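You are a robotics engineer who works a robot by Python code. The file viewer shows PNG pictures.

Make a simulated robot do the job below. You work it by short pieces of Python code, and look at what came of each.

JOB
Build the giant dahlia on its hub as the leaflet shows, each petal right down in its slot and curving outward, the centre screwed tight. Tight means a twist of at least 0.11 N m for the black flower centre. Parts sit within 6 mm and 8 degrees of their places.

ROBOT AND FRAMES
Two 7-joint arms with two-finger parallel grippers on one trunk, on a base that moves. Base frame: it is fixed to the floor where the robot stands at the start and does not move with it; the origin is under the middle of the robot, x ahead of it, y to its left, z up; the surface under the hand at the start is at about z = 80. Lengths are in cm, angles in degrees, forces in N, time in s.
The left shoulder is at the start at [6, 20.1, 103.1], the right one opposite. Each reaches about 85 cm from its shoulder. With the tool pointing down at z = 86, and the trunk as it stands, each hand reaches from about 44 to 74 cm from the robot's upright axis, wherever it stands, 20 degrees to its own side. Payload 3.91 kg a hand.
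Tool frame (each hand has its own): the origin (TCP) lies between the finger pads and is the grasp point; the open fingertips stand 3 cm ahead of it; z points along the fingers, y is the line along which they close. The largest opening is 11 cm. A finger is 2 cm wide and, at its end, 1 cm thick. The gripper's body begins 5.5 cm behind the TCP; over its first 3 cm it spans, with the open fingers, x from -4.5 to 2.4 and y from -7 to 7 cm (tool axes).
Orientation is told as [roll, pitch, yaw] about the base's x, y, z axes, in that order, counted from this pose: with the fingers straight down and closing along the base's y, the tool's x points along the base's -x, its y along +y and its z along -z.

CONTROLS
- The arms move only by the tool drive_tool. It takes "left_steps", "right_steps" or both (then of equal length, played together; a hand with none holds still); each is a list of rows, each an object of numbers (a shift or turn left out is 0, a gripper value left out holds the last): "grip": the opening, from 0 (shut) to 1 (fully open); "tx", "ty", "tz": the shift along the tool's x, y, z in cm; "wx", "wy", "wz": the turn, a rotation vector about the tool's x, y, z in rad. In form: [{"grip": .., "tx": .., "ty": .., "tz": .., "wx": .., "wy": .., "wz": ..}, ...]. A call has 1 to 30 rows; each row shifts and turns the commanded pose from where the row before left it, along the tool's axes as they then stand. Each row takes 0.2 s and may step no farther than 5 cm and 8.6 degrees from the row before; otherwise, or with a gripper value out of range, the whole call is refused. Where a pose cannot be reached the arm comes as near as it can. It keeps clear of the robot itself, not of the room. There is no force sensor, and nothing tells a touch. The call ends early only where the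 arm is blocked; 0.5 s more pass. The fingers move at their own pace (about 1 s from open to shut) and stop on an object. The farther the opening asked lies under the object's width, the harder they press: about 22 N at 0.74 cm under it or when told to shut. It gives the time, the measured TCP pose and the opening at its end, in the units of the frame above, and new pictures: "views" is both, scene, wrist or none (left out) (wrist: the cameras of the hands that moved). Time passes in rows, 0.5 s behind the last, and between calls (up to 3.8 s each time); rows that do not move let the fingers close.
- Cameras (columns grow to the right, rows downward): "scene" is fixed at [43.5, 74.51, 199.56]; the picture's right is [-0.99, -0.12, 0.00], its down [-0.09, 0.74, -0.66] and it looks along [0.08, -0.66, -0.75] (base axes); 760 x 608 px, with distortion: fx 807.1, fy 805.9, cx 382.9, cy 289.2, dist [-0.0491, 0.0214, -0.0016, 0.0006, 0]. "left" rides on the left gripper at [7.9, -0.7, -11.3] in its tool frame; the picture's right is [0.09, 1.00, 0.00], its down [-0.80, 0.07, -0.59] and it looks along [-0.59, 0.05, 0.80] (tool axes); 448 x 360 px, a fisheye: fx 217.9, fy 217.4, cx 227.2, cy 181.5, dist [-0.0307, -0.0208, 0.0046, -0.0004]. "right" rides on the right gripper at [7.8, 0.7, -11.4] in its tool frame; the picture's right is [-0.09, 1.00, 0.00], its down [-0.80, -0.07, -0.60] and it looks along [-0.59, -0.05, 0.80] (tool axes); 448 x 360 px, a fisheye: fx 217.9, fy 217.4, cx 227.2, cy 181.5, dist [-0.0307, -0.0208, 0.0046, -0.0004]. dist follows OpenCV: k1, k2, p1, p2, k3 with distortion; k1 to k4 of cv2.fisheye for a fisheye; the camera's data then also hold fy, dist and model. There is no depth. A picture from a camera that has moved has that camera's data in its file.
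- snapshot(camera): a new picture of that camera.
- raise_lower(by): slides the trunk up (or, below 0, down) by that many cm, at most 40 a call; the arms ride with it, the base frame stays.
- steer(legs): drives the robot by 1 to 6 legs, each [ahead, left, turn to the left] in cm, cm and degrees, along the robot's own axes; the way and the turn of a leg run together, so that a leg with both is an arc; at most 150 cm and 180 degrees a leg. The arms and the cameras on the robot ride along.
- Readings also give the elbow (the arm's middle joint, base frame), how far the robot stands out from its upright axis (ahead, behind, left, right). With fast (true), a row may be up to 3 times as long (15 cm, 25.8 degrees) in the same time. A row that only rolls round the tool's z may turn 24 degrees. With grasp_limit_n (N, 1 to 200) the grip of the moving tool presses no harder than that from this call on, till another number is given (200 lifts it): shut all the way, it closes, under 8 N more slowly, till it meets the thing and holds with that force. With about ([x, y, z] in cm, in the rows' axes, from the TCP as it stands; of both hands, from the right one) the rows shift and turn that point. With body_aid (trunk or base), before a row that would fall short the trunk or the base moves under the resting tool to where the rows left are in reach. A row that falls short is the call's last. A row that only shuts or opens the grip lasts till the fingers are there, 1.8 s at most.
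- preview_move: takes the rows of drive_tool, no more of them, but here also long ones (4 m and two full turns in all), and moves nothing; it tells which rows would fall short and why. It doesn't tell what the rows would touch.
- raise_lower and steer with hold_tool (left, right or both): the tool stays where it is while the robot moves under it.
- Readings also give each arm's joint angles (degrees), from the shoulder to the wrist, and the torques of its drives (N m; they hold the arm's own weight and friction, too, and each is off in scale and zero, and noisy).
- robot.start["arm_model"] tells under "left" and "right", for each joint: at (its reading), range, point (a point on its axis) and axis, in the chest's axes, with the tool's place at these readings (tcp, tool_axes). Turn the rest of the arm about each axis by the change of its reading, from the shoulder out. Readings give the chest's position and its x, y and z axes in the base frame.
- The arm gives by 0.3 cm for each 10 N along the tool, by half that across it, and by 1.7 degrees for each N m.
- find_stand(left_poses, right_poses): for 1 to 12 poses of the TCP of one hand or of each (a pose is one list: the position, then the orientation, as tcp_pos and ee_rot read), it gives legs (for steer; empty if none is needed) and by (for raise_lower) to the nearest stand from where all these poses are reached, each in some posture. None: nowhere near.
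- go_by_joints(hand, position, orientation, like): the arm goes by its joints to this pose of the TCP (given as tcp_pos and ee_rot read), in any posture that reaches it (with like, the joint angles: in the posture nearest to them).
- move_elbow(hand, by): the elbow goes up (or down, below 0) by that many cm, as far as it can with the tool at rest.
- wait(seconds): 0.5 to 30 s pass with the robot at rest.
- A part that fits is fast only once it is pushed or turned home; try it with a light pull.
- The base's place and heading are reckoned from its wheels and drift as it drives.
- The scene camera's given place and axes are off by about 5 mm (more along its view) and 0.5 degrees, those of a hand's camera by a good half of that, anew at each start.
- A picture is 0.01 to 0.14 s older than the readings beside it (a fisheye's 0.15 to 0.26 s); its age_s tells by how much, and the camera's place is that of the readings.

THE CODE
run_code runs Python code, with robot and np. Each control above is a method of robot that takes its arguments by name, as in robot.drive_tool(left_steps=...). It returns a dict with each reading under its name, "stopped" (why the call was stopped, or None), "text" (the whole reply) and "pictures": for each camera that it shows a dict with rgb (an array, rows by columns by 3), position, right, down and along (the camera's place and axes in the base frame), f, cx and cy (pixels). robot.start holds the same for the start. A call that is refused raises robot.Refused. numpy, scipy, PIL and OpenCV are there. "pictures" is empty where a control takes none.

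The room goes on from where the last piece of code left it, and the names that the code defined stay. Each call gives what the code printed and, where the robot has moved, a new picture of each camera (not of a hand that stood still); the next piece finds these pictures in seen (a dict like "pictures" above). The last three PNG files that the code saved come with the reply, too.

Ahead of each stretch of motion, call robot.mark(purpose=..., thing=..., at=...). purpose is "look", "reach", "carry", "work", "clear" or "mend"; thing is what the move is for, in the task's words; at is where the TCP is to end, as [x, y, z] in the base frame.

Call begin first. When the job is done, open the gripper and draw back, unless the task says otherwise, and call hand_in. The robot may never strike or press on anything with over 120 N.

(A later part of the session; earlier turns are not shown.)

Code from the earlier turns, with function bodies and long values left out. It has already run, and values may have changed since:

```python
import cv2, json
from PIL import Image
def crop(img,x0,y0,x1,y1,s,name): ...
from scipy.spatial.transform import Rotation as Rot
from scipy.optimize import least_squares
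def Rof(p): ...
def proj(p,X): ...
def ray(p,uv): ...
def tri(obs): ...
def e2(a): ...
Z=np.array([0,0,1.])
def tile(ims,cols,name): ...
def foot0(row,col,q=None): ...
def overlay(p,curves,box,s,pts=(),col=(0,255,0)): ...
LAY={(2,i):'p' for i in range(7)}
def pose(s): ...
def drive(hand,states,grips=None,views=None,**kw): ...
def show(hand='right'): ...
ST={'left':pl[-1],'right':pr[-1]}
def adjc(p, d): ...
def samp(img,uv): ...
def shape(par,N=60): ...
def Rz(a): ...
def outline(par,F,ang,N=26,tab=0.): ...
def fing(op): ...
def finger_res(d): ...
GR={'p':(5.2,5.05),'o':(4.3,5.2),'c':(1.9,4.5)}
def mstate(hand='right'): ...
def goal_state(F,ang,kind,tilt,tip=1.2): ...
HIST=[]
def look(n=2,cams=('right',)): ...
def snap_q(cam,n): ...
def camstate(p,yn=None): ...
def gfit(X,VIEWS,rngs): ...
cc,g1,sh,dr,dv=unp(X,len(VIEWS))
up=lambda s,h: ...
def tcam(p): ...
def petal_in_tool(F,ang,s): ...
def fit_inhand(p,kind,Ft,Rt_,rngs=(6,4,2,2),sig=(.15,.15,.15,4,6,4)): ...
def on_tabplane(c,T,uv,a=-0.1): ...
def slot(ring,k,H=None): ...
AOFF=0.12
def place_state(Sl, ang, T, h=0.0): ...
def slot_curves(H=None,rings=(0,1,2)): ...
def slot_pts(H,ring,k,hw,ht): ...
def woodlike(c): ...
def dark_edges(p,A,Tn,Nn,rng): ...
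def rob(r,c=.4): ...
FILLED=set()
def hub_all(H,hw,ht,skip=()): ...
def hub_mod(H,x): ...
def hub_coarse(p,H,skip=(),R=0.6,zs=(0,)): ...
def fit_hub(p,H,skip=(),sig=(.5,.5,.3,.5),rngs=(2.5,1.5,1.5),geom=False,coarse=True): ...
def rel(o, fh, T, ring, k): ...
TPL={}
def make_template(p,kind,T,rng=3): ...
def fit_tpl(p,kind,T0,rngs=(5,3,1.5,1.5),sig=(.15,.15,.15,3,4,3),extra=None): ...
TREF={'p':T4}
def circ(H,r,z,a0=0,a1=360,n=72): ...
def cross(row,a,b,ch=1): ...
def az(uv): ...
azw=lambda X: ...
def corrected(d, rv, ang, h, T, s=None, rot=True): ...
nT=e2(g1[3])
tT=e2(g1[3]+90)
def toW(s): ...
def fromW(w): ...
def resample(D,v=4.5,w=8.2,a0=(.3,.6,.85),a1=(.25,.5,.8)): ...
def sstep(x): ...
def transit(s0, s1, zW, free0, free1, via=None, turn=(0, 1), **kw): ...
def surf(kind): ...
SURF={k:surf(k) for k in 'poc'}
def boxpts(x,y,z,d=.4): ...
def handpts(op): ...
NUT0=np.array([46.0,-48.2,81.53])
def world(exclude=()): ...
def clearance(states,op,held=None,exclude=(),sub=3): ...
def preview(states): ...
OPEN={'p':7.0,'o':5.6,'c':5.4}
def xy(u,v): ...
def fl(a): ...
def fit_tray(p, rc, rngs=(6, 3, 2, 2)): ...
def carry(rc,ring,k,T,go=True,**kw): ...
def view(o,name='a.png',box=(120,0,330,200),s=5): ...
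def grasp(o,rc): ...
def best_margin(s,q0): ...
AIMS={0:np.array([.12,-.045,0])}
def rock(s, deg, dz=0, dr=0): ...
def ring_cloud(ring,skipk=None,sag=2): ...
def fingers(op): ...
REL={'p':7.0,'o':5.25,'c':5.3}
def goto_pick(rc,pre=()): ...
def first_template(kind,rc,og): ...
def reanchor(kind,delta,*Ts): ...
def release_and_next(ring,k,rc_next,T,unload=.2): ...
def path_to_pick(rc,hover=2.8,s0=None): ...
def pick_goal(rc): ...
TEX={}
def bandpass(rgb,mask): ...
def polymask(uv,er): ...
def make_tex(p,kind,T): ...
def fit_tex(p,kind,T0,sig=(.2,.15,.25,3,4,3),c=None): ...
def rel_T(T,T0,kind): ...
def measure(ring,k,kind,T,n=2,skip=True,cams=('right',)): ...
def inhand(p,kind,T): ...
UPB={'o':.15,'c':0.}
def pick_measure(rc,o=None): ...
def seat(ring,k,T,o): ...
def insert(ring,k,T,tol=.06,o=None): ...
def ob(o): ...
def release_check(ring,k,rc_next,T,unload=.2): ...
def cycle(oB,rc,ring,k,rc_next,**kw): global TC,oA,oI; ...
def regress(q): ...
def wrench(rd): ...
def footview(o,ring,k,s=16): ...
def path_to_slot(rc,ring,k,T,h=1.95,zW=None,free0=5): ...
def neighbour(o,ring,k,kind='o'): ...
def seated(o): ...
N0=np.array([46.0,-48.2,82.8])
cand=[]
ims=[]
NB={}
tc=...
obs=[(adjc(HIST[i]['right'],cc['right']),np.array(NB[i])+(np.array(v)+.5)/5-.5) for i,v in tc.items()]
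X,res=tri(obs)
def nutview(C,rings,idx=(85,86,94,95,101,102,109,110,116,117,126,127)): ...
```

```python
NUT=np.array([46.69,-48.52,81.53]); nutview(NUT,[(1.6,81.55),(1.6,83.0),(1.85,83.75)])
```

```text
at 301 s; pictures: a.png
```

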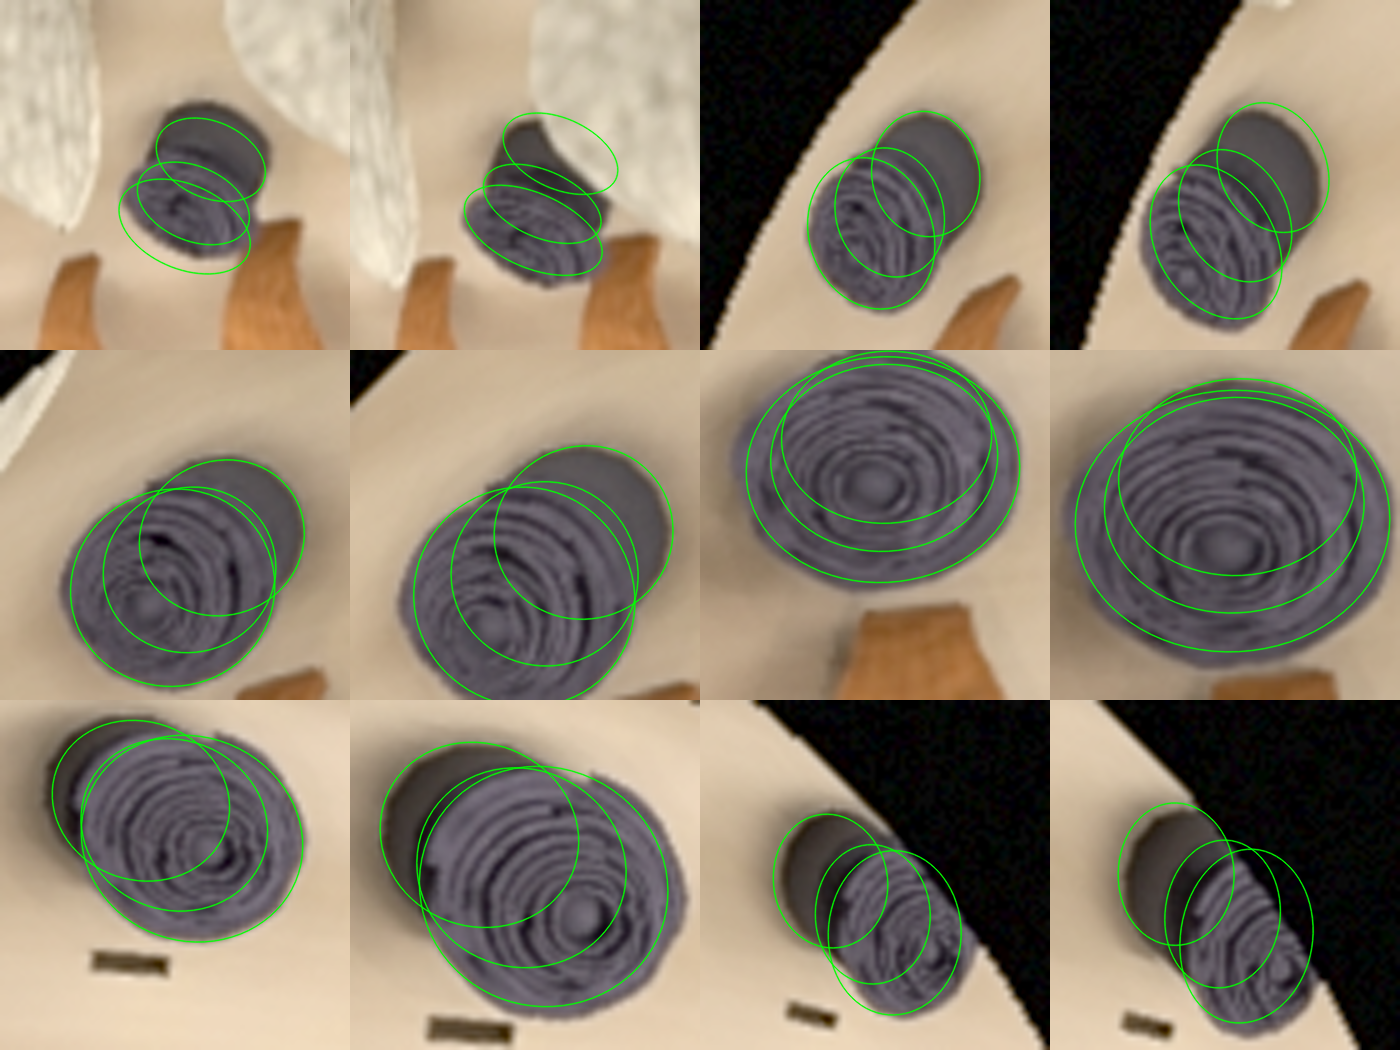

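```python
_world=world
NUTON=[True]
def world(exclude=()):
    o=_world(exclude)
    if NUTON[0]: o['nut']=np.concatenate([circ(NUT,r,z,n=24) for r,z in((1.6,82),(1.6,82.8),(1.95,83.7),(1.2,84.3),(.3,84.6))])
    return o
s=ST['right']; ang=slot(1,-.5)[1]; side=-.06
mv=lambda r_,h: s+np.r_[Rz(ang)@[r_,side,h],0,0,0]
pre=[mv(.35,.15),mv(.9,.6),mv(1.3,1.6)]
rc=(0,4); pts=list(pre)+path_to_pick(rc,s0=pre[-1]); pv=preview(pts)
print(len(pts),clearance(pts[4:],6.0),pv, pick_goal(rc))
for p in pts: print(p.round(1))
a_,w_,h_,ph_=shape(sh['c'],21); print(np.c_[a_,w_,h_,ph_].round(2))
```

```text
16 {'hand-tray(0, 4)': (1.5, 11.0), 'hand-tray(0, 3)': (2.1, 11.0), 'hand-hub(1, -0.5)': (2.4, 0.0), 'hand-hub(1, -1.5)': (2.8, 0.0)} every row is in reach [ 43.449 -38.483  87.997   0.    -10.    -21.309]
[ 55.4   2.7  91.4   3.6 -22.5 -40.5]
[ 55.8   2.4  91.8   3.6 -22.5 -40.5]
[ 56.1   2.1  92.8   3.6 -22.5 -40.5]
[ 56.1   1.8  94.8   3.6 -22.4 -40.5]
[ 55.3  -1.1  96.    3.4 -21.8 -39.5]
[ 54.   -5.4  96.    3.1 -20.5 -37.5]
[ 52.6  -9.7  95.8   2.6 -18.9 -35. ]
[ 51.2 -13.9  95.6   2.1 -17.1 -32.2]
[ 49.7 -18.2  95.5   1.5 -15.2 -29.4]
[ 48.2 -22.4  95.3   1.  -13.5 -26.7]
[ 46.8 -26.7  95.2   0.6 -11.9 -24.3]
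[ 45.4 -31.   95.1   0.2 -10.7 -22.4]
[ 44.3 -35.3  94.7   0.  -10.  -21.3]
[ 43.7 -38.   92.9   0.  -10.  -21.3]
[ 43.6 -38.7  91.3   0.  -10.  -21.3]
[ 43.5 -38.8  90.6   0.  -10.  -21.3]
[[ 0.    0.75  0.6  -0.33]
 [ 0.01  0.83  0.97  2.28]
 [ 0.03  0.94  1.34  5.13]
 [ 0.07  1.13  1.71  8.21]
 [ 0.14  1.32  2.07 11.4 ]
 [ 0.22  1.45  2.43 14.76]
 [ 0.33  1.55  2.79 18.52]
 [ 0.46  1.65  3.13 22.91]
 [ 0.62  1.78  3.47 29.24]
 [ 0.82  1.93  3.77 37.78]
 [ 1.07  2.06  4.05 47.15]
 [ 1.36  2.17  4.28 56.03]
 [ 1.68  2.22  4.46 63.06]
 [ 2.02  2.21  4.62 66.89]
 [ 2.36  2.11  4.76 68.59]
 [ 2.71  1.93  4.89 70.09]
 [ 3.06  1.71  5.01 71.38]
 [ 3.41  1.45  5.13 72.42]
 [ 3.76  1.13  5.24 73.2 ]
 [ 4.12  0.73  5.34 73.68]
 [ 4.47  0.28  5.45 73.85]]
at 301 s; pictures: scene
```

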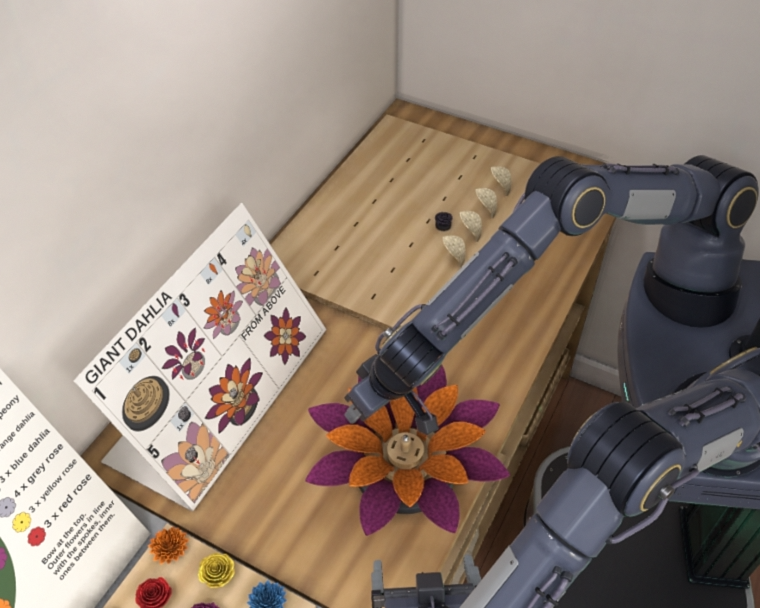

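```python
robot.mark(purpose='reach',thing='cream petal',at=fl(pick_goal(rc)[:3]))
gr=[None]*(len(pts)+1); gr[7]=5.8/11
drive('right',pts+[pts[-1]],gr); show()
oB=look(3); pc=adjc(oB['right'],cc['right']); print(len(HIST)-1)
Image.fromarray(overlay(pc,[outline(sh['c'],foot0(0,q,g1),g1[3],40) for q in (1,2,3,4)],(0,20,340,230),4)).save('a.png')
```

```text
t 305.4 err [0.01 0.42 0.21] [-0.   -0.   -0.09] open 5.77 q [9.9, 35.7, 0.1, 107.6, -45.6, 30.6, 48.9] tq [-3.43, -13.28, 1.99, -2.7, -0.14, -0.08, -0.09] chest [-3.89, -10.22, 111.12]
142
at 305 s; pictures: scene, right, a.png
```

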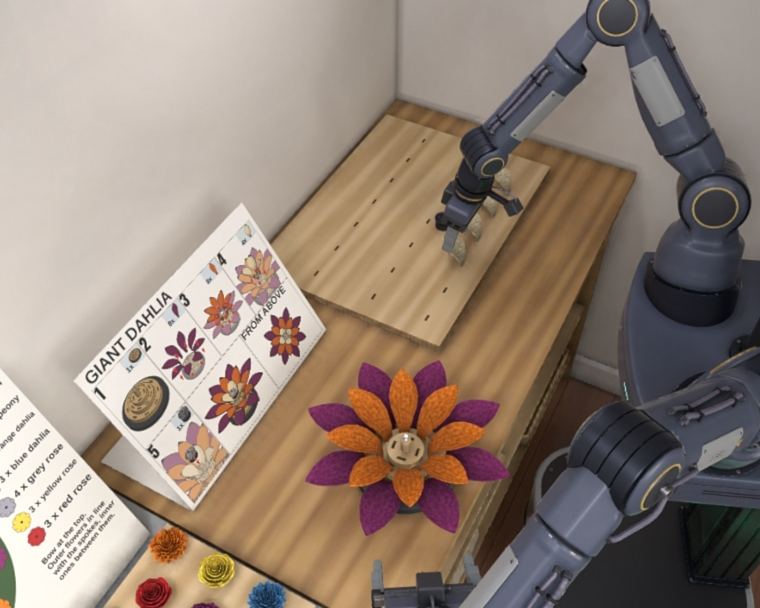

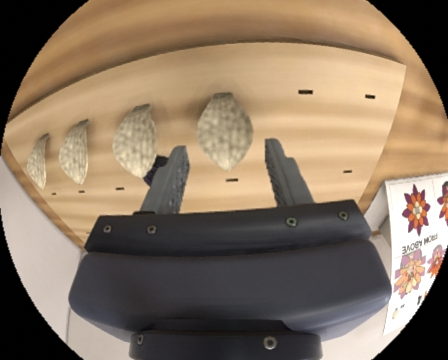

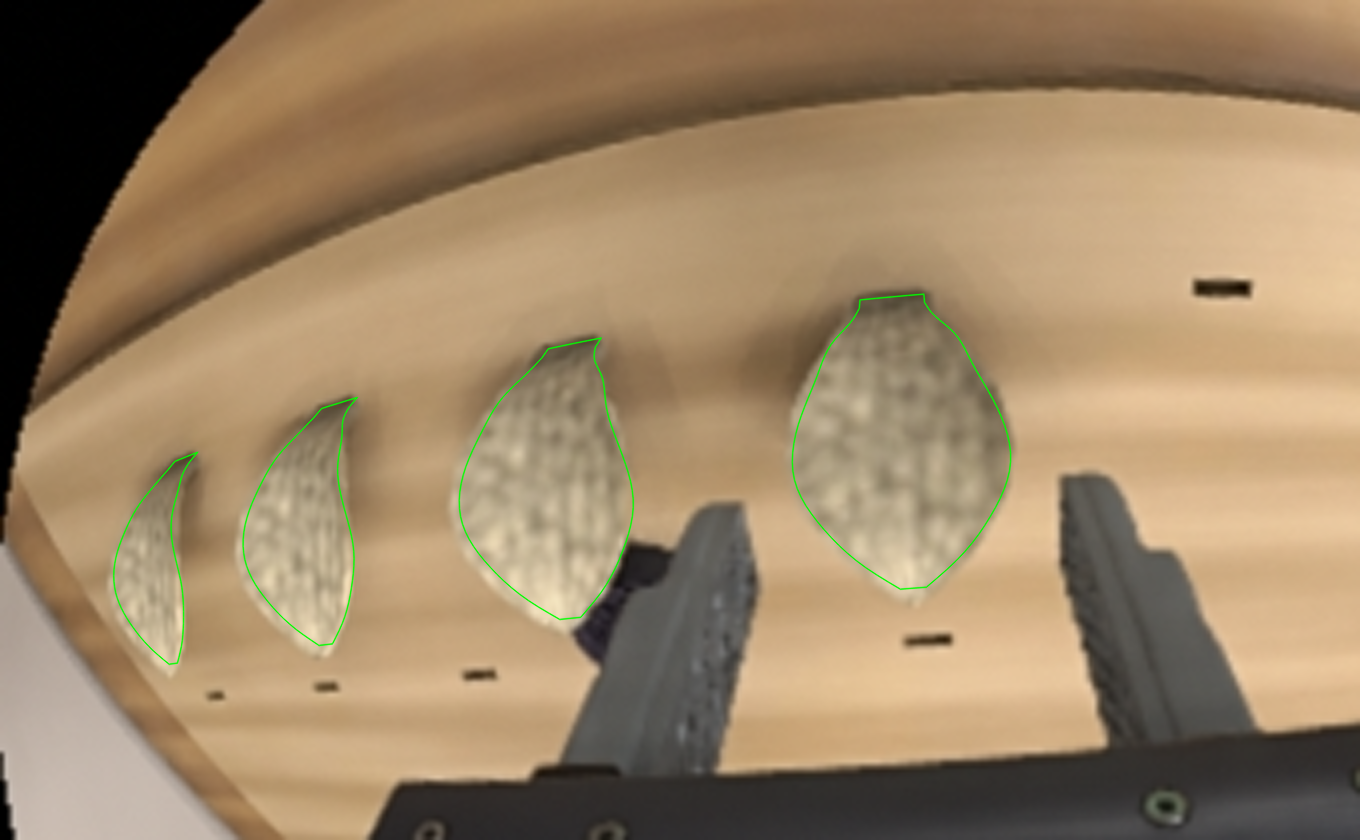

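```python
from scipy.ndimage import gaussian_filter, map_coordinates, uniform_filter
# camera pose against the tray's empty slots
def slot_centroid(p,X,r=9):
    uv=proj(p,X)[0]; x0,y0=np.round(uv).astype(int); g=p['rgb'][y0-5:y0+6,x0-r-3:x0+r+4,0].astype(float)
    bg=np.percentile(g,70); w=np.clip(1-g/bg-.15,0,1); yy,xx=np.mgrid[y0-5:y0+6,x0-r-3:x0+r+4]
    return np.array([(w*xx).sum(),(w*yy).sum()])/w.sum(),uv
for q in [(0,5),(0,6),(1,1),(1,2),(1,3),(1,4),(1,6)]:
    c,uv=slot_centroid(pc,foot0(*q,g1),7 if q[0]==0 or q[1]>2 else 2); print(q,c.round(2),(c-uv).round(2))
def cream_mask(p):
    f=gaussian_filter(p['rgb'].astype(float),(.6,.6,0))+1; return f[...,1]/f[...,0]
cm=cream_mask(pc)
Image.fromarray(cv2.resize((np.clip((cm[60:210,10:280]-.76)/.22,0,1)*255).astype(np.uint8),None,fx=5,fy=5,interpolation=cv2.INTER_CUBIC)).save('a.png')
crop(pc['rgb'],100,80,270,190,8,'b.png')
```

```text
(0, 5) [305.14  91.61] [0.79 1.17]
(0, 6) [369.68  96.3 ] [1.46 1.07]
(1, 1) [ 81.29 191.31] [-0.15  1.  ]
(1, 2) [119.47 188.26] [-0.48  1.08]
(1, 3) [180.28 184.07] [9.35 0.92]
(1, 4) [232.08 179.61] [0.4  1.11]
(1, 6) [347.28 171.17] [1.16 1.01]
at 305 s; pictures: a.png, b.png
```

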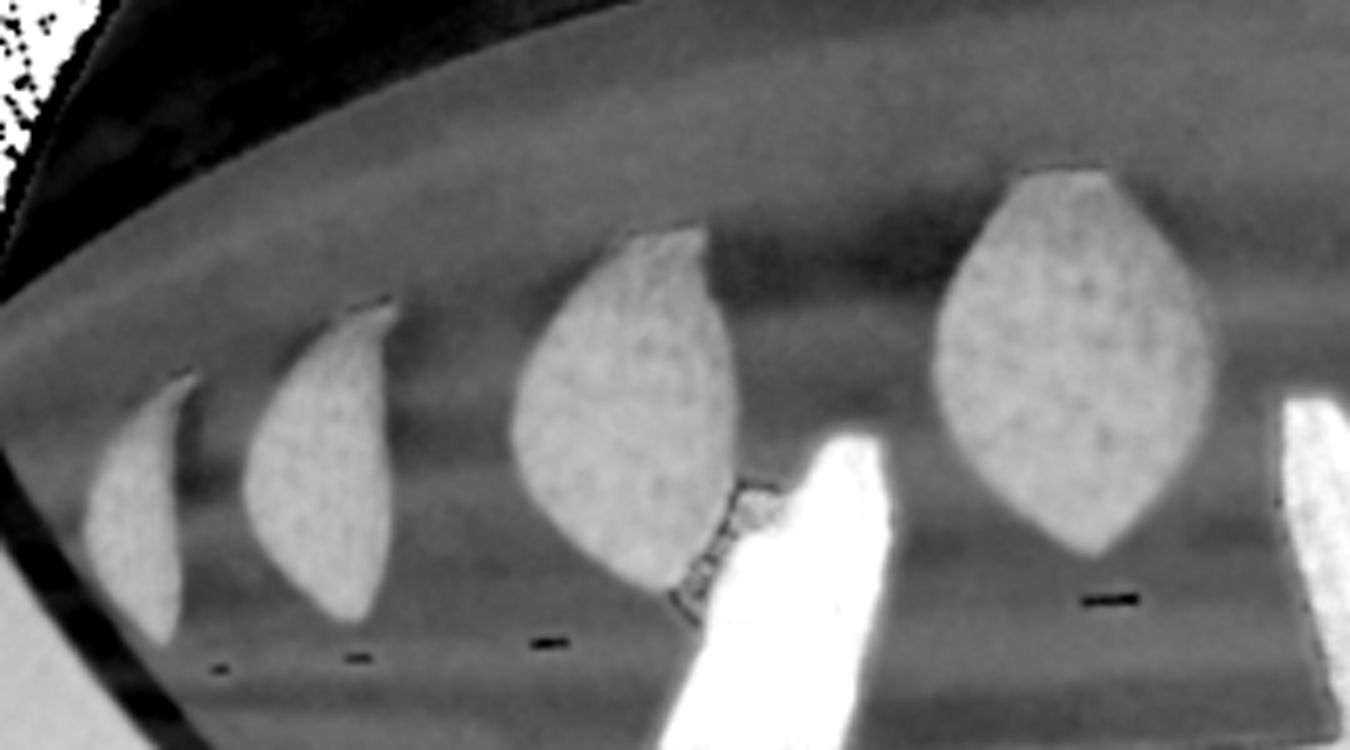

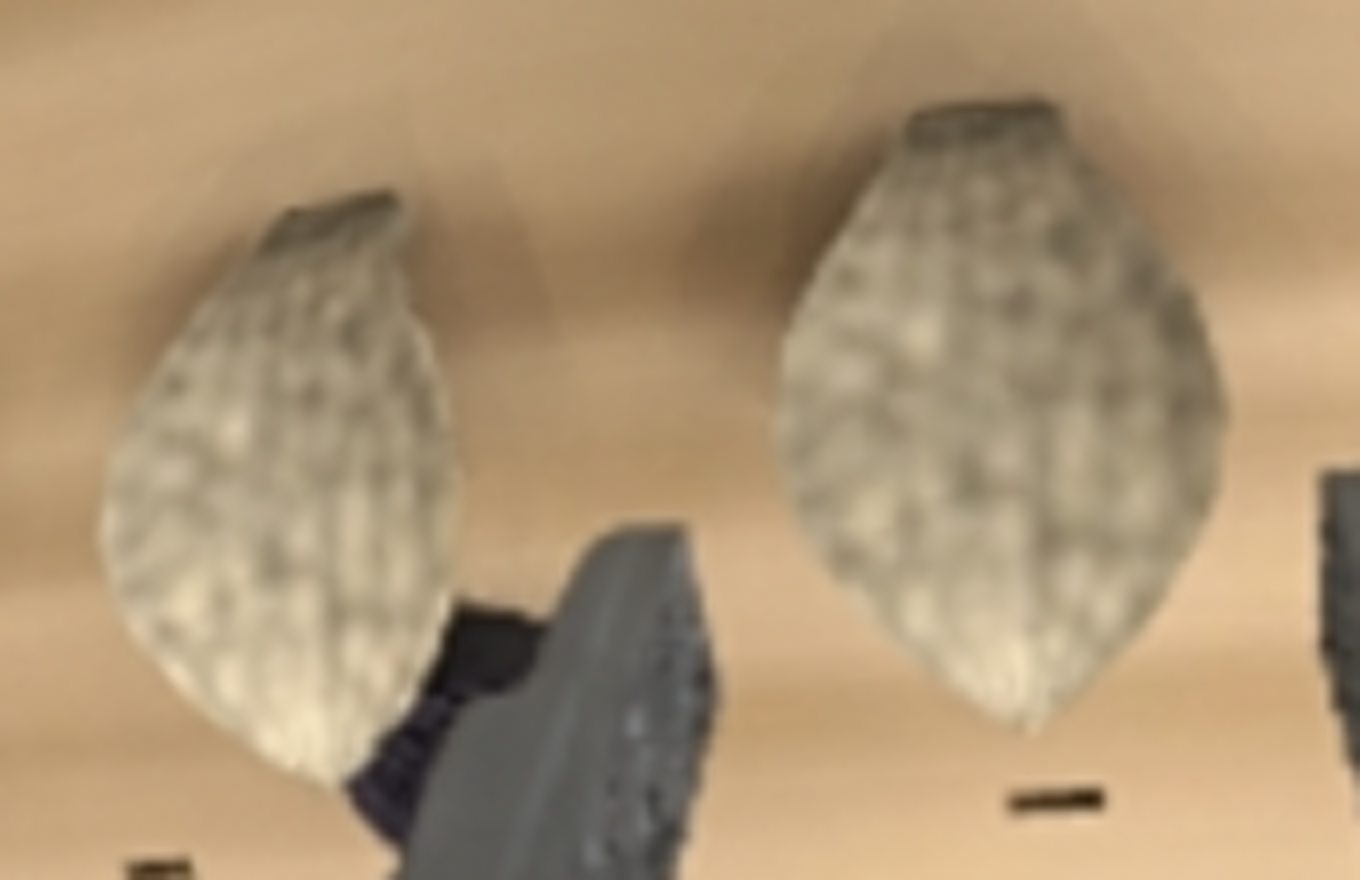

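```python
def fit_cam_tray(pc,cells):
    ob=[slot_centroid(pc,foot0(*q,g1)+nT*AOFF,7 if q[0]==0 or q[1]>2 else 2)[0] for q in cells]; Xs=np.array([foot0(*q,g1)+nT*AOFF for q in cells])
    f=least_squares(lambda x:np.r_[((proj(adjc(pc,x),Xs)-ob)/.15).ravel(),x/[.15,.15,.15,.15,.15,.15]],np.zeros(6)); print(f.x,(f.fun[:-6]*.15).round(2)); return adjc(pc,f.x)
pt_=fit_cam_tray(pc,[(0,5),(0,6),(1,1),(1,2),(1,4),(1,6)])
print(pt_['position']-pc['position'])
from scipy.ndimage import label, binary_erosion, binary_fill_holes, spline_filter
cm=cream_mask(pc); br=gaussian_filter(pc['rgb'].astype(float),(.6,.6,0)); mk=(cm>.865)&(br[...,2]/br[...,0]<.85)&(br[...,0]>70)
lab,nl=label(mk); MK={}
for q in (1,2,3,4):
    u=proj(pt_,foot0(0,q,g1)+nT*1.9+Z*4.5)[0].round().astype(int); MK[q]=binary_fill_holes(lab==lab[u[1],u[0]]); print(q,MK[q].sum())
BP={q:spline_filter(bandpass(pc['rgb'],binary_erosion(MK[q],iterations=1))) for q in MK}
v,u=np.where(binary_erosion(MK[4],iterations=2)); dirs=ray(pt_,np.c_[u,v]); ref=map_coordinates(BP[4],[v,u],order=3,prefilter=False)
ds=np.arange(12,23,.05); sc_=np.zeros((len(ds),)+cm.shape); W=np.zeros(cm.shape); W[v,u]=1
def lg(a):
    o=np.zeros(cm.shape); o[v,u]=a; return gaussian_filter(o[60:200,170:280],3.)
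sc_=[]
for d in ds:
    X=pt_['position']+dirs*d; tot=0
    for q,wq in ((3,1.),(2,.5)):
        uv=proj(pt_,X+foot0(0,q,g1)-foot0(0,4,g1)); b=map_coordinates(BP[q],[uv[:,1],uv[:,0]],order=3,prefilter=False)*map_coordinates(MK[q]*1.,[uv[:,1],uv[:,0]],order=1)
        tot=tot+wq*lg(ref*b)/np.sqrt(lg(ref*ref)*lg(b*b)+1e-9)
    sc_.append(tot[v-60,u-170]/1.5)
sc_=np.array(sc_); j=sc_.argmax(0); best=sc_.max(0); Xl=(pt_['position']+dirs*ds[j][:,None]-foot0(0,4,g1))@Rz(g1[3])
print(np.percentile(best,[10,50,90]))
im=np.full((700,1400,3),255,np.uint8)
for X,b in zip(Xl,best):
    if b>.6:
        col=(int(min(abs(X[1])/2.2,1)*255),0,int(255-min(abs(X[1])/2.2,1)*255))
        cv2.circle(im,(int(100+X[0]*90),int(650-X[2]*90)),1,col,-1)
        if 1.4<X[0]<2.0: cv2.circle(im,(int(1050+X[1]*90),int(650-X[2]*90)),1,col,-1)
a_,w_,h_,ph_=shape(sh['c'],41); cv2.polylines(im,[np.c_[100+a_*90,650-h_*90].astype(np.int32)],False,(0,200,0),1)
for i in range(8): cv2.line(im,(100+90*i,0),(100+90*i,700),(220,220,220)); cv2.line(im,(0,650-90*i),(1400,650-90*i),(220,220,220))
Image.fromarray(im).save('a.png')
```

```text
[ 0.03  -0.139  0.246 -0.124 -0.107 -0.023] [ 0.21 -0.22 -0.07 -0.09 -0.08 -0.03  0.29  0.03 -0.11  0.17 -0.28  0.16]
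[ 0.089 -0.005 -0.27 ]
code103:7: RuntimeWarning: divide by zero encountered in divide
  cm=cream_mask(pc); br=gaussian_filter(pc['rgb'].astype(float),(.6,.6,0)); mk=(cm>.865)&(br[...,2]/br[...,0]<.85)&(br[...,0]>70)
code103:7: RuntimeWarning: invalid value encountered in divide
  cm=cream_mask(pc); br=gaussian_filter(pc['rgb'].astype(float),(.6,.6,0)); mk=(cm>.865)&(br[...,2]/br[...,0]<.85)&(br[...,0]>70)
1 650
2 1254
3 2364
4 3127
[0.669 0.905 0.957]
at 305 s; pictures: a.png
```

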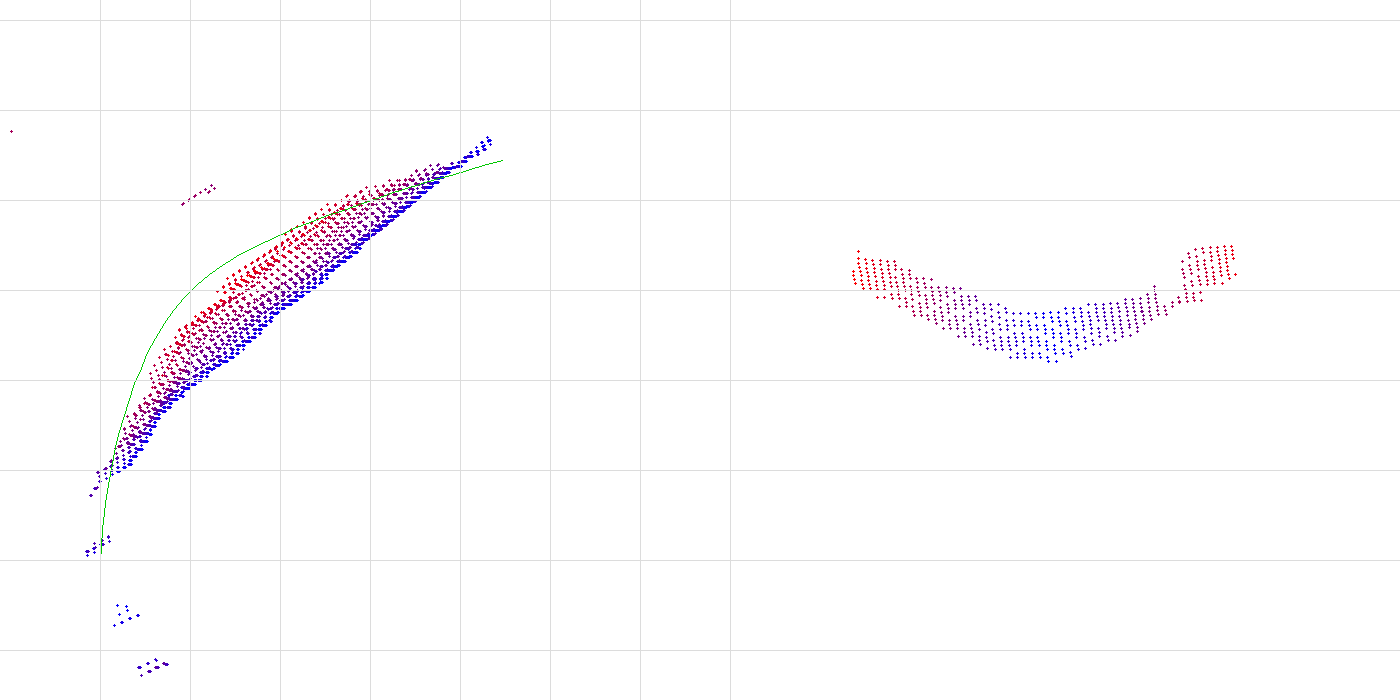

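```python
from scipy.interpolate import PchipInterpolator, CubicSpline
from scipy.spatial import cKDTree
KS=np.array([0,.1,.2,.35,.5,.65,.8,.92,1])
def csurf(par,s,t):
    # par: length, 6 angles, 9 half widths, 5 cup depths, foot offset
    S=np.linspace(0,1,121); phi=np.radians(PchipInterpolator([0,.12,.25,.45,.7,1],par[1:7])(S)); pm=(phi[1:]+phi[:-1])/2
    a=par[21]+np.r_[0,np.cumsum(np.sin(pm))]*par[0]/120; h=np.r_[0,np.cumsum(np.cos(pm))]*par[0]/120
    A,H,P=[np.interp(s,S,q) for q in(a,h,phi)]; w=CubicSpline(KS,par[7:16],bc_type='natural')(s); c=PchipInterpolator([0,.12,.3,.55,.8,1],np.r_[0,par[16:21]])(s)
    return np.stack([A-np.cos(P)*c*t*t,w*t+par[22],H+np.sin(P)*c*t*t],-1)
def coutline(par,N=50):
    s=np.linspace(0,1,N); L=csurf(par,s,np.ones(N)); R=csurf(par,s,-np.ones(N))[::-1]
    w0=par[7]; bot=np.r_[[[par[21],-w0+par[22],0]],[[par[21],y+par[22],0] for y in np.linspace(-w0,w0,11)*.9],[[par[21],w0+par[22],0]]]
    return np.r_[L,[(L[-1]+R[0])/2+[.03,0,.02]],R,bot]
def chroma_edges(p,poly,rng):
    t=np.roll(poly,-1,0)-np.roll(poly,1,0); t/=np.linalg.norm(t,axis=1)[:,None]+1e-9
    area=np.sum(poly[:,0]*np.roll(poly[:,1],-1)-poly[:,1]*np.roll(poly[:,0],-1)); n=np.c_[t[:,1],-t[:,0]]*np.sign(area)
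    s=np.arange(-rng-2,rng+2.01,.25); pr=samp(p['rgb'],poly[:,None]+s[None,:,None]*n[:,None])+1.; g=pr[...,1]/pr[...,0]; ok=np.zeros(len(poly),bool); off=np.zeros(len(poly))
    for i in range(len(poly)):
        j=np.arange(8,len(s)-8); d=g[i,j-4]-g[i,j+4]; k=j[d.argmax()]; ci,co=g[i,k-8],g[i,k+8]
        if not(.88<ci<.97 and co<.85) or pr[i,k+8,0]<70: continue
        a=(g[i,k-8:k+9]-ci)/(co-ci); m=np.where((a[:-1]<.5)&(a[1:]>=.5))[0]
        if len(m)==0: continue
        m=m[np.abs(m-8).argmin()]; off[i]=s[k-8+m]+.25*(.5-a[m])/(a[m+1]-a[m]); ok[i]=True
    return n,poly+off[:,None]*n,ok
par0=np.r_[7.9, 0,2,20,48,52,52, .88,.9,1.15,1.8,2.2,2.15,1.55,.7,.05, 0,.3,.65,.35,0, -.05,0.]
psig=np.r_[1, 2,5,10,10,10,10, .05,.1,.3,.3,.3,.3,.3,.3,.1, .05,.3,.3,.3,.05, .15,.1]
Gs,Gt=np.meshgrid(np.linspace(0,1,121),np.linspace(-1,1,41),indexing='ij'); Xg=Xl[(best>.8)&(Xl[:,2]>1.8)][::3]; Rt0=Rz(g1[3]); par=par0.copy()
for rng in(5,3,2,1.5):
    Sg=csurf(par,Gs,Gt); Nn=np.cross(np.gradient(Sg,axis=0),np.gradient(Sg,axis=1)); Nn/=np.linalg.norm(Nn,axis=-1)[...,None]+1e-9
    jj=cKDTree(Sg.reshape(-1,3)).query(Xg)[1]; nj=Nn.reshape(-1,3)[jj]; sj,tj=Gs.ravel()[jj],Gt.ravel()[jj]
    E={q:chroma_edges(pt_,proj(pt_,foot0(0,q,g1)+coutline(par)@Rt0.T),rng) for q in(4,3,2)}
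    def rs(par):
        r=[rob(((csurf(par,sj,tj)-Xg)*nj).sum(1),.05)/.1,(par-par0)/psig]; O=coutline(par)@Rt0.T
        for q,wq in((4,1),(3,.5),(2,.3)):
            n,pt,ok=E[q]; r.append(wq*rob(((proj(pt_,foot0(0,q,g1)+O[ok])-pt[ok])*n[ok]).sum(1),.4)/.3)
        return np.concatenate(r)
    f=least_squares(rs,par,x_scale=psig); par=f.x
print(par.round(2), np.median(np.abs(f.fun[:len(Xg)]))*.1); CPAR=par.copy()
e=csurf(par,np.linspace(0,1,21),np.ones(21)); c=csurf(par,np.linspace(0,1,21),np.zeros(21)); print(np.c_[e,c[:,[0,2]]].round(2))
Image.fromarray(overlay(pt_,[foot0(0,q,g1)+coutline(par)@Rt0.T for q in (1,2,3,4)],(10,70,280,210),5)).save('a.png')
```

```text
[ 7.71  0.39 -2.84 21.98 50.1  50.82 55.16  0.75  1.08  1.24  1.75  2.2   2.21  1.79  0.91  0.15 -0.06  0.16  0.76  0.45 -0.04  0.13 -0.03] 0.02185669580140317
[[0.13 0.72 0.   0.13 0.  ]
 [0.17 0.9  0.39 0.13 0.39]
 [0.16 1.05 0.77 0.11 0.77]
 [0.14 1.13 1.16 0.09 1.16]
 [0.12 1.21 1.54 0.13 1.54]
 [0.16 1.35 1.94 0.24 1.91]
 [0.27 1.53 2.33 0.41 2.25]
 [0.42 1.73 2.74 0.63 2.56]
 [0.61 1.91 3.15 0.9  2.84]
 [0.81 2.06 3.54 1.19 3.1 ]
 [1.03 2.17 3.89 1.48 3.34]
 [1.3  2.23 4.17 1.78 3.59]
 [1.61 2.23 4.4  2.08 3.83]
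 [1.94 2.19 4.61 2.38 4.08]
 [2.28 2.11 4.8  2.67 4.32]
 [2.64 1.97 4.98 2.97 4.56]
 [2.99 1.76 5.16 3.28 4.8 ]
 [3.36 1.45 5.32 3.58 5.04]
 [3.74 1.06 5.47 3.89 5.27]
 [4.13 0.61 5.59 4.2  5.5 ]
 [4.53 0.12 5.69 4.51 5.73]]
at 305 s; pictures: a.png
```

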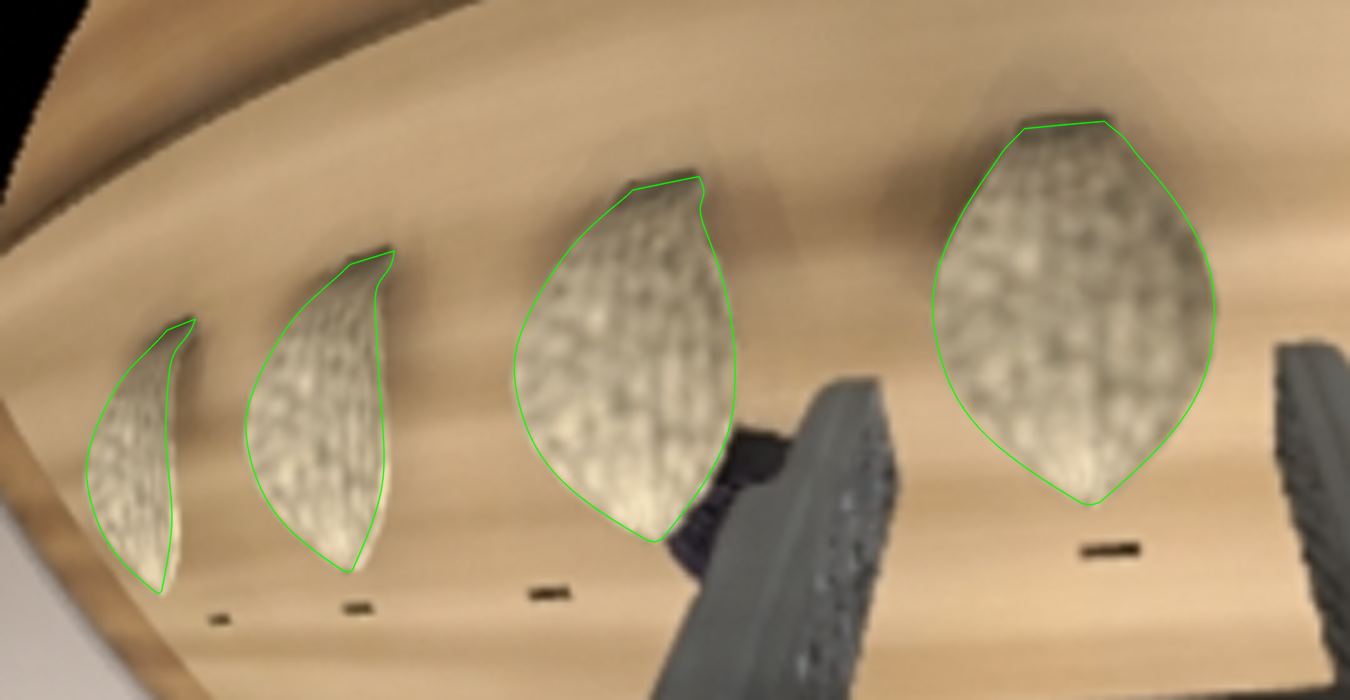

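```python
Sg=csurf(CPAR,Gs,Gt); Nn=np.cross(np.gradient(Sg,axis=0),np.gradient(Sg,axis=1)); Nn/=np.linalg.norm(Nn,axis=-1)[...,None]+1e-9
print(Nn[60,20]); Nn*=np.sign(Nn[60,20,2])
SURF['c']=np.r_[Sg[::4,::4].reshape(-1,3),(Sg-.3*Nn)[::4,::4].reshape(-1,3)]
O=coutline(CPAR); TPL['c']=(O,np.ones(len(O),bool))
def make_tex_c(c,T,rgb=None,cut=None):
    rgb=c['rgb'] if rgb is None else rgb; uvo=proj(c,T[0]+TPL['c'][0]@T[1].T); bp=bandpass(rgb,polymask(uvo,2)); m=polymask(uvo,4)
    if cut is not None: m&=cut
    v,u=np.where(m); s_,t_=np.meshgrid(np.linspace(0,1,241),np.linspace(-1,1,121),indexing='ij'); W=T[0]+csurf(CPAR,s_,t_).reshape(-1,3)@T[1].T
    dd,j=cKDTree(proj(c,W)).query(np.c_[u,v],4); w=1/(dd+.3)**2; dist=(np.linalg.norm(W-c['position'],axis=1)[j]*w).sum(1)/w.sum(1)
    X=c['position']+ray(c,np.c_[u,v])*dist[:,None]; TEX['c']=((X-T[0])@T[1],bp[v,u]); return len(u)
print(make_tex_c(pt_,(foot0(0,4,g1),Rt0)))
for q in (4,3,2):
    f=fit_tex(oB['right'],'c',(foot0(0,q,g1),Rt0),sig=(.2,.2,.2,1,1,1),c=pt_); print(q,f['x'],f['ncc'],f['sd'])
F0=set(FILLED)
for a_ in (1.8,2.0,2.2):
  for hh in (4.3,):
    GR['c']=(a_,hh); FILLED.update({(2,-2),(2,2),(2,4)}); Sl,an=slot(2,0); G=goal_state(Sl-e2(an)*AOFF,an,'c',10,1.0)
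    for op in(4.4,5.3): print(a_,hh,op,clearance([G,G],op))
    FILLED.intersection_update(F0)
print(len(FILLED))
```

```text
[-0.638  0.     0.77 ]
2522
4 [-0.  0. -0.  0.  0.  0.] 0.9999999999999998 [0.027 0.005 0.04  0.187 0.286 0.171]
3 [ 0.028 -0.048 -0.032  0.496 -0.144  0.548] 0.9689281488069658 [0.038 0.029 0.054 0.379 0.484 0.35 ]
2 [ 0.072 -0.123 -0.092  1.911 -0.212  1.603] 0.7297525323150051 [0.033 0.051 0.047 0.199 0.29  0.258]
1.8 4.3 4.4 {'hand-hub(2, 2)': (0.3, 0.0), 'hand-hub(2, -2)': (0.4, 1.0), 'hand-hub(1, -0.5)': (0.7, 1.0), 'hand-hub(1, 0.5)': (0.7, 1.0)}
1.8 4.3 5.3 {'hand-hub(2, -2)': (0.3, 0.0), 'hand-hub(2, 2)': (0.3, 1.0), 'hand-hub(1, -0.5)': (0.6, 0.0), 'hand-hub(1, 0.5)': (0.6, 0.0), 'hand-hub(1, -1.5)': (1.1, 1.0)}
2.0 4.3 4.4 {'hand-hub(2, 2)': (0.5, 0.0), 'hand-hub(1, -0.5)': (0.6, 1.0), 'hand-hub(1, 0.5)': (0.6, 1.0), 'hand-hub(2, -2)': (0.6, 1.0)}
2.0 4.3 5.3 {'hand-hub(2, 2)': (0.4, 0.0), 'hand-hub(2, -2)': (0.5, 1.0), 'hand-hub(1, -0.5)': (0.5, 0.0), 'hand-hub(1, 0.5)': (0.5, 0.0), 'hand-hub(1, -1.5)': (1.1, 1.0)}
2.2 4.3 4.4 {'hand-hub(1, -0.5)': (0.5, 0.0), 'hand-hub(1, 0.5)': (0.5, 0.0), 'hand-hub(2, 2)': (0.7, 0.0), 'hand-hub(2, -2)': (0.8, 1.0)}
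2.2 4.3 5.3 {'hand-hub(1, -0.5)': (0.4, 0.0), 'hand-hub(1, 0.5)': (0.4, 0.0), 'hand-hub(2, 2)': (0.6, 0.0), 'hand-hub(2, -2)': (0.7, 1.0), 'hand-hub(1, -1.5)': (1.0, 0.0)}
16
at 305 s; pictures: none, as the robot has not moved
```

```python
GR['c']=(2.1,4.45); REL['c']=5.15; OPEN['c']=5.6; AIMS[2]=np.array([0.,0.,0.])
Gg=goal_state(foot0(0,4,g1),g1[3],'c',10,1.0); TREF['c']=petal_in_tool(foot0(0,4,g1),g1[3],Gg); print(TREF['c'])
_pm=pick_measure
def pick_measure(rc,o=None):
    kind=LAY[rc]
    if kind!='c': return _pm(rc,o)
    o=look(3) if o is None else o; cs=camstate(o['right']); F=foot0(*rc,g1); best=None
    for dx in([0,0,.15],[.15,0,.15],[-.15,0,.15],[0,.15,.15],[0,-.15,.15]):
        ft=fit_tex(o['right'],kind,petal_in_tool(F+dx,g1[3],cs),sig=(.25,.25,.25,.4,.4,.4))
        if best is None or ft['ncc']>best['ncc']: best=ft
        if best['ncc']>.9: break
    ft=best; P,R=pose(cs); x2=P+R@ft['T'][0]-F; piv=np.array([GR[kind][0],0,GR[kind][1]]); Tr=TREF[kind]
    delta=np.r_[R@(ft['T'][0]+ft['T'][1]@piv-(Tr[0]+Tr[1]@piv)*[1,0,1])+Z*UPB[kind],0,0,0]
    print('tray shift',x2,round(ft['ncc'],2),'delta in tray axes',Rz(g1[3]).T@delta[:3])
    if ft['ncc']<.8: print('CHECK pick'); return None
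    o.update(delta=delta,ft=ft); return o
oB=pick_measure((0,4),oB)
if oB is not None and np.abs(oB['delta'][:2]).max()<.7 and -3.2<oB['delta'][2]<-2.2:
    print(grasp(oB,(0,4))); og=look(3); ft=inhand(og['right'],'c',TREF['c']); print(ft['x'],ft['ncc'],ft['sd'])
    Image.fromarray(overlay(og['right'],[proj(tcam(og['right']),ft['W'])],(150,70,300,220),7)).save('a.png')
```

```text
(array([ 2.841, -0.   ,  6.018]), array([[-0.985,  0.   , -0.174],
       [-0.   ,  1.   ,  0.   ],
       [ 0.174,  0.   , -0.985]]))
tray shift [-0.099  0.05   0.242] 1.0 delta in tray axes [ 0.099 -0.036 -2.749]
t 308.1 err [0.04 0.31 0.17] [-0.06  0.13 -0.11] open 4.5 q [9.4, 39.8, -2.5, 106.9, -47.8, 26.8, 51.0] tq [-4.45, -13.09, 1.95, -1.59, -0.06, 0.0, 0.0] chest [-3.89, -10.22, 111.12]
4.5
[-0.07  -0.015  0.074  0.22   0.795 -0.16 ] 0.9733543191678767 [0.032 0.01  0.036 0.952 0.73  0.832]
at 308 s; pictures: scene, right, a.png
```

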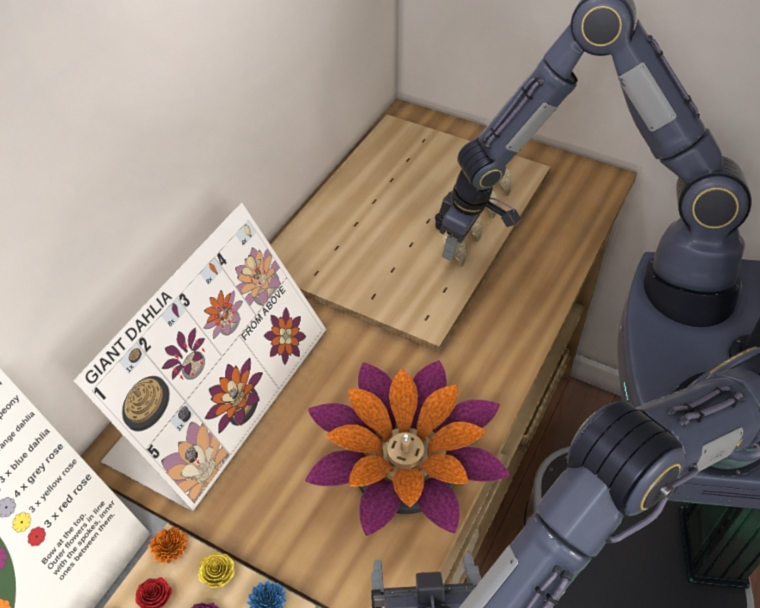

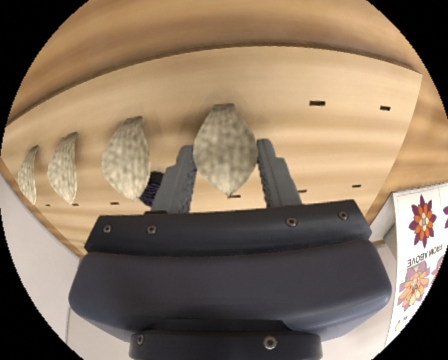

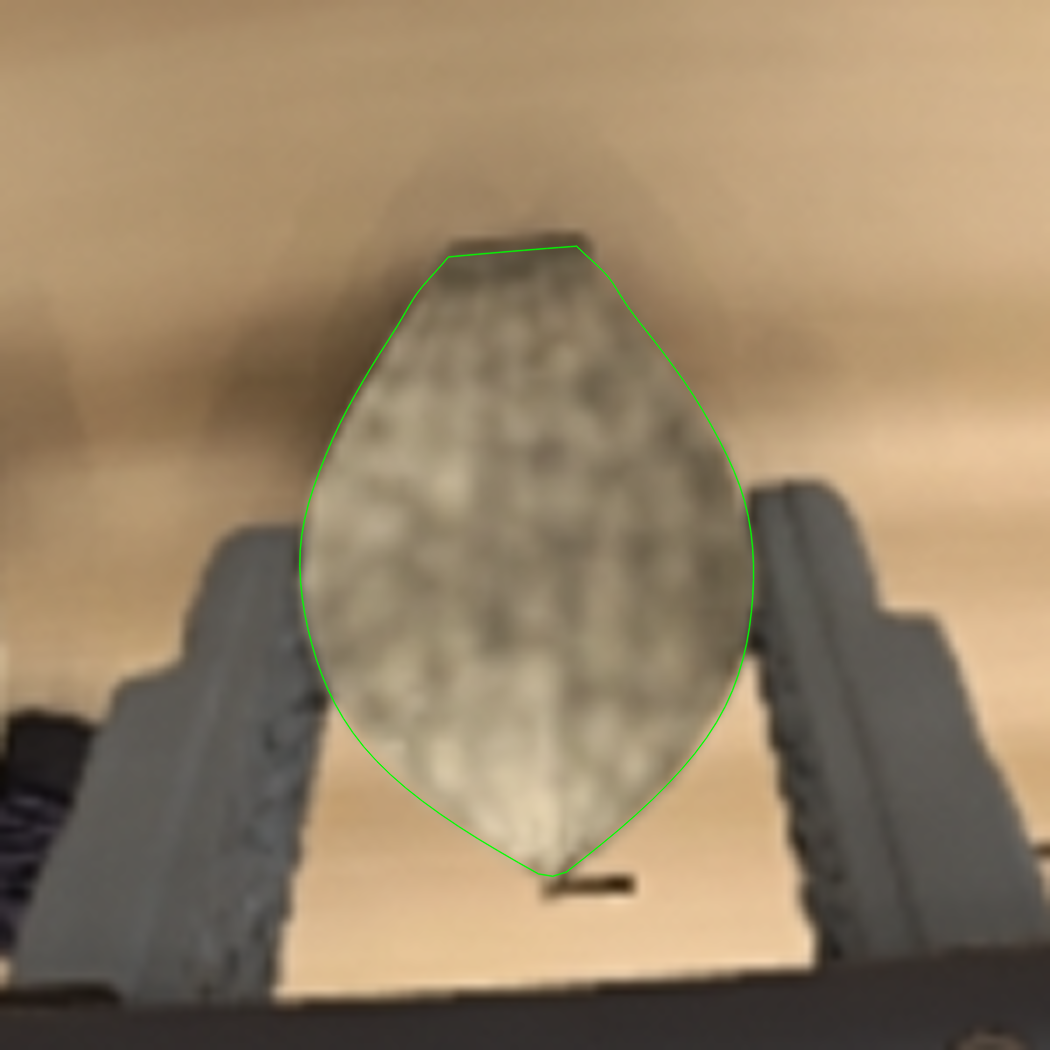

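```python
pg=adjc(og['right'],cc['right']); pg2=fit_cam_tray(pg,[(0,5),(0,6),(1,1),(1,2),(1,6)])
c=tcam(og['right']); 
def to_world(camw,T):
    Rw=Rof(camw).T@Rof(c); return camw['position']+Rw@(T[0]-c['position']),Rw@T[1]
Fw,Rw=to_world(pg2,ft['T']); print('petal vs tray slot',Rt0.T@(Fw-foot0(0,4,g1)),np.degrees(Rot.from_matrix(Rt0.T@Rw).as_rotvec()), pg2['position']-pg['position'])
for q in (3,2):
    f=fit_tex(og['right'],'c',(foot0(0,q,g1),Rt0),sig=(.2,.2,.2,1,1,1),c=pg2); print(q,f['x'],f['ncc'])
def rim_edges(p,H,r,z,rng,n=72):
    th=np.arange(n)*360/n; Nn=np.array([e2(a) for a in th]); A=np.array([H[0],H[1],z])+Nn*r; uv=proj(p,A)
    t=np.roll(uv,-1,0)-np.roll(uv,1,0); t/=np.linalg.norm(t,axis=1)[:,None]; nn=np.c_[t[:,1],-t[:,0]]; nn*=np.sign(((proj(p,A+.01*Nn)-uv)*nn).sum(1))[:,None]
    G=6; s=np.arange(-rng-G*.25,rng+G*.25+1e-6,.25); pr=samp(p['rgb'],uv[:,None]+s[None,:,None]*nn[:,None]); g=pr[...,1]; ok=np.zeros(n,bool); off=np.zeros(n)
    for i in range(n):
        if not(3<uv[i,0]<444 and 3<uv[i,1]<356): continue
        j=np.arange(G,len(s)-G); k=j[(g[i,j-3]-g[i,j+3]).argmax()]; ci,co=g[i,k-G],g[i,k+G]
        if co>.85*ci or not woodlike(pr[i,k-G]) or pr[i,k-G,1]/(pr[i,k-G,0]+1)>.87 or pr[i,k+G,1]/(pr[i,k+G,0]+1)>.88: continue
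        a=(g[i,k-G:k+G+1]-ci)/(co-ci); m=np.where((a[:-1]<.5)&(a[1:]>=.5))[0]
        if len(m)==0: continue
        m=m[np.abs(m-G).argmin()]; off[i]=s[k-G+m]+.25*(.5-a[m])/(a[m+1]-a[m]); ok[i]=True
    return Nn,nn,uv+off[:,None]*nn,ok
out=[]
for i,o in enumerate(HIST):
    if 'fh' in o and o['fh']['n']>60 and i>60:
        p=o['fh']['cam']; H=o['fh']['H']; Nn,nn,pt,ok=rim_edges(p,H,2.95,H[5],2.5)
        if ok.sum()<35: continue
        f=least_squares(lambda x:rob(((proj(p,np.array([H[0]+x[0],H[1]+x[1],H[5]])+Nn[ok]*x[2])-pt[ok])*nn[ok]).sum(1),.3),[0,0,2.95])
        yaw=o['cmd'][5]; out.append(np.r_[i,ok.sum(),Rz(yaw).T[:2,:2]@f.x[:2],f.x[2],np.median(np.abs(f.fun))])
out=np.array(out); print(out[::3].round(3)); print(out.mean(0),out.std(0))
```

```text
[-0.042 -0.087  0.077 -0.148 -0.013  0.026] [ 0.07 -0.16 -0.08  0.    0.02  0.    0.05  0.03 -0.07  0.17]
petal vs tray slot [-0.06  -0.055 -0.005] [-0.004  0.781 -0.399] [-0.021 -0.034 -0.117]
3 [ 0.027 -0.017 -0.063  0.418  0.312  0.345] 0.9753913868565887
2 [ 0.124 -0.213 -0.183  2.216 -0.422  1.977] 0.619334348460057
[[ 79.     42.      0.01    0.004   2.927   0.185]
 [ 82.     46.      0.014   0.008   2.925   0.1  ]
 [ 87.     41.      0.016   0.004   2.926   0.19 ]
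 [ 90.     44.      0.016  -0.      2.93    0.168]
 [ 97.     44.      0.018  -0.005   2.921   0.104]
 [106.     49.      0.016  -0.006   2.933   0.118]
 [120.     50.      0.007  -0.014   2.926   0.101]
 [123.     51.      0.017  -0.014   2.924   0.13 ]]
[99.125 47.083  0.013 -0.002  2.928  0.138] [15.701  3.135  0.005  0.008  0.004  0.031]
at 308 s; pictures: none, as the robot has not moved
```

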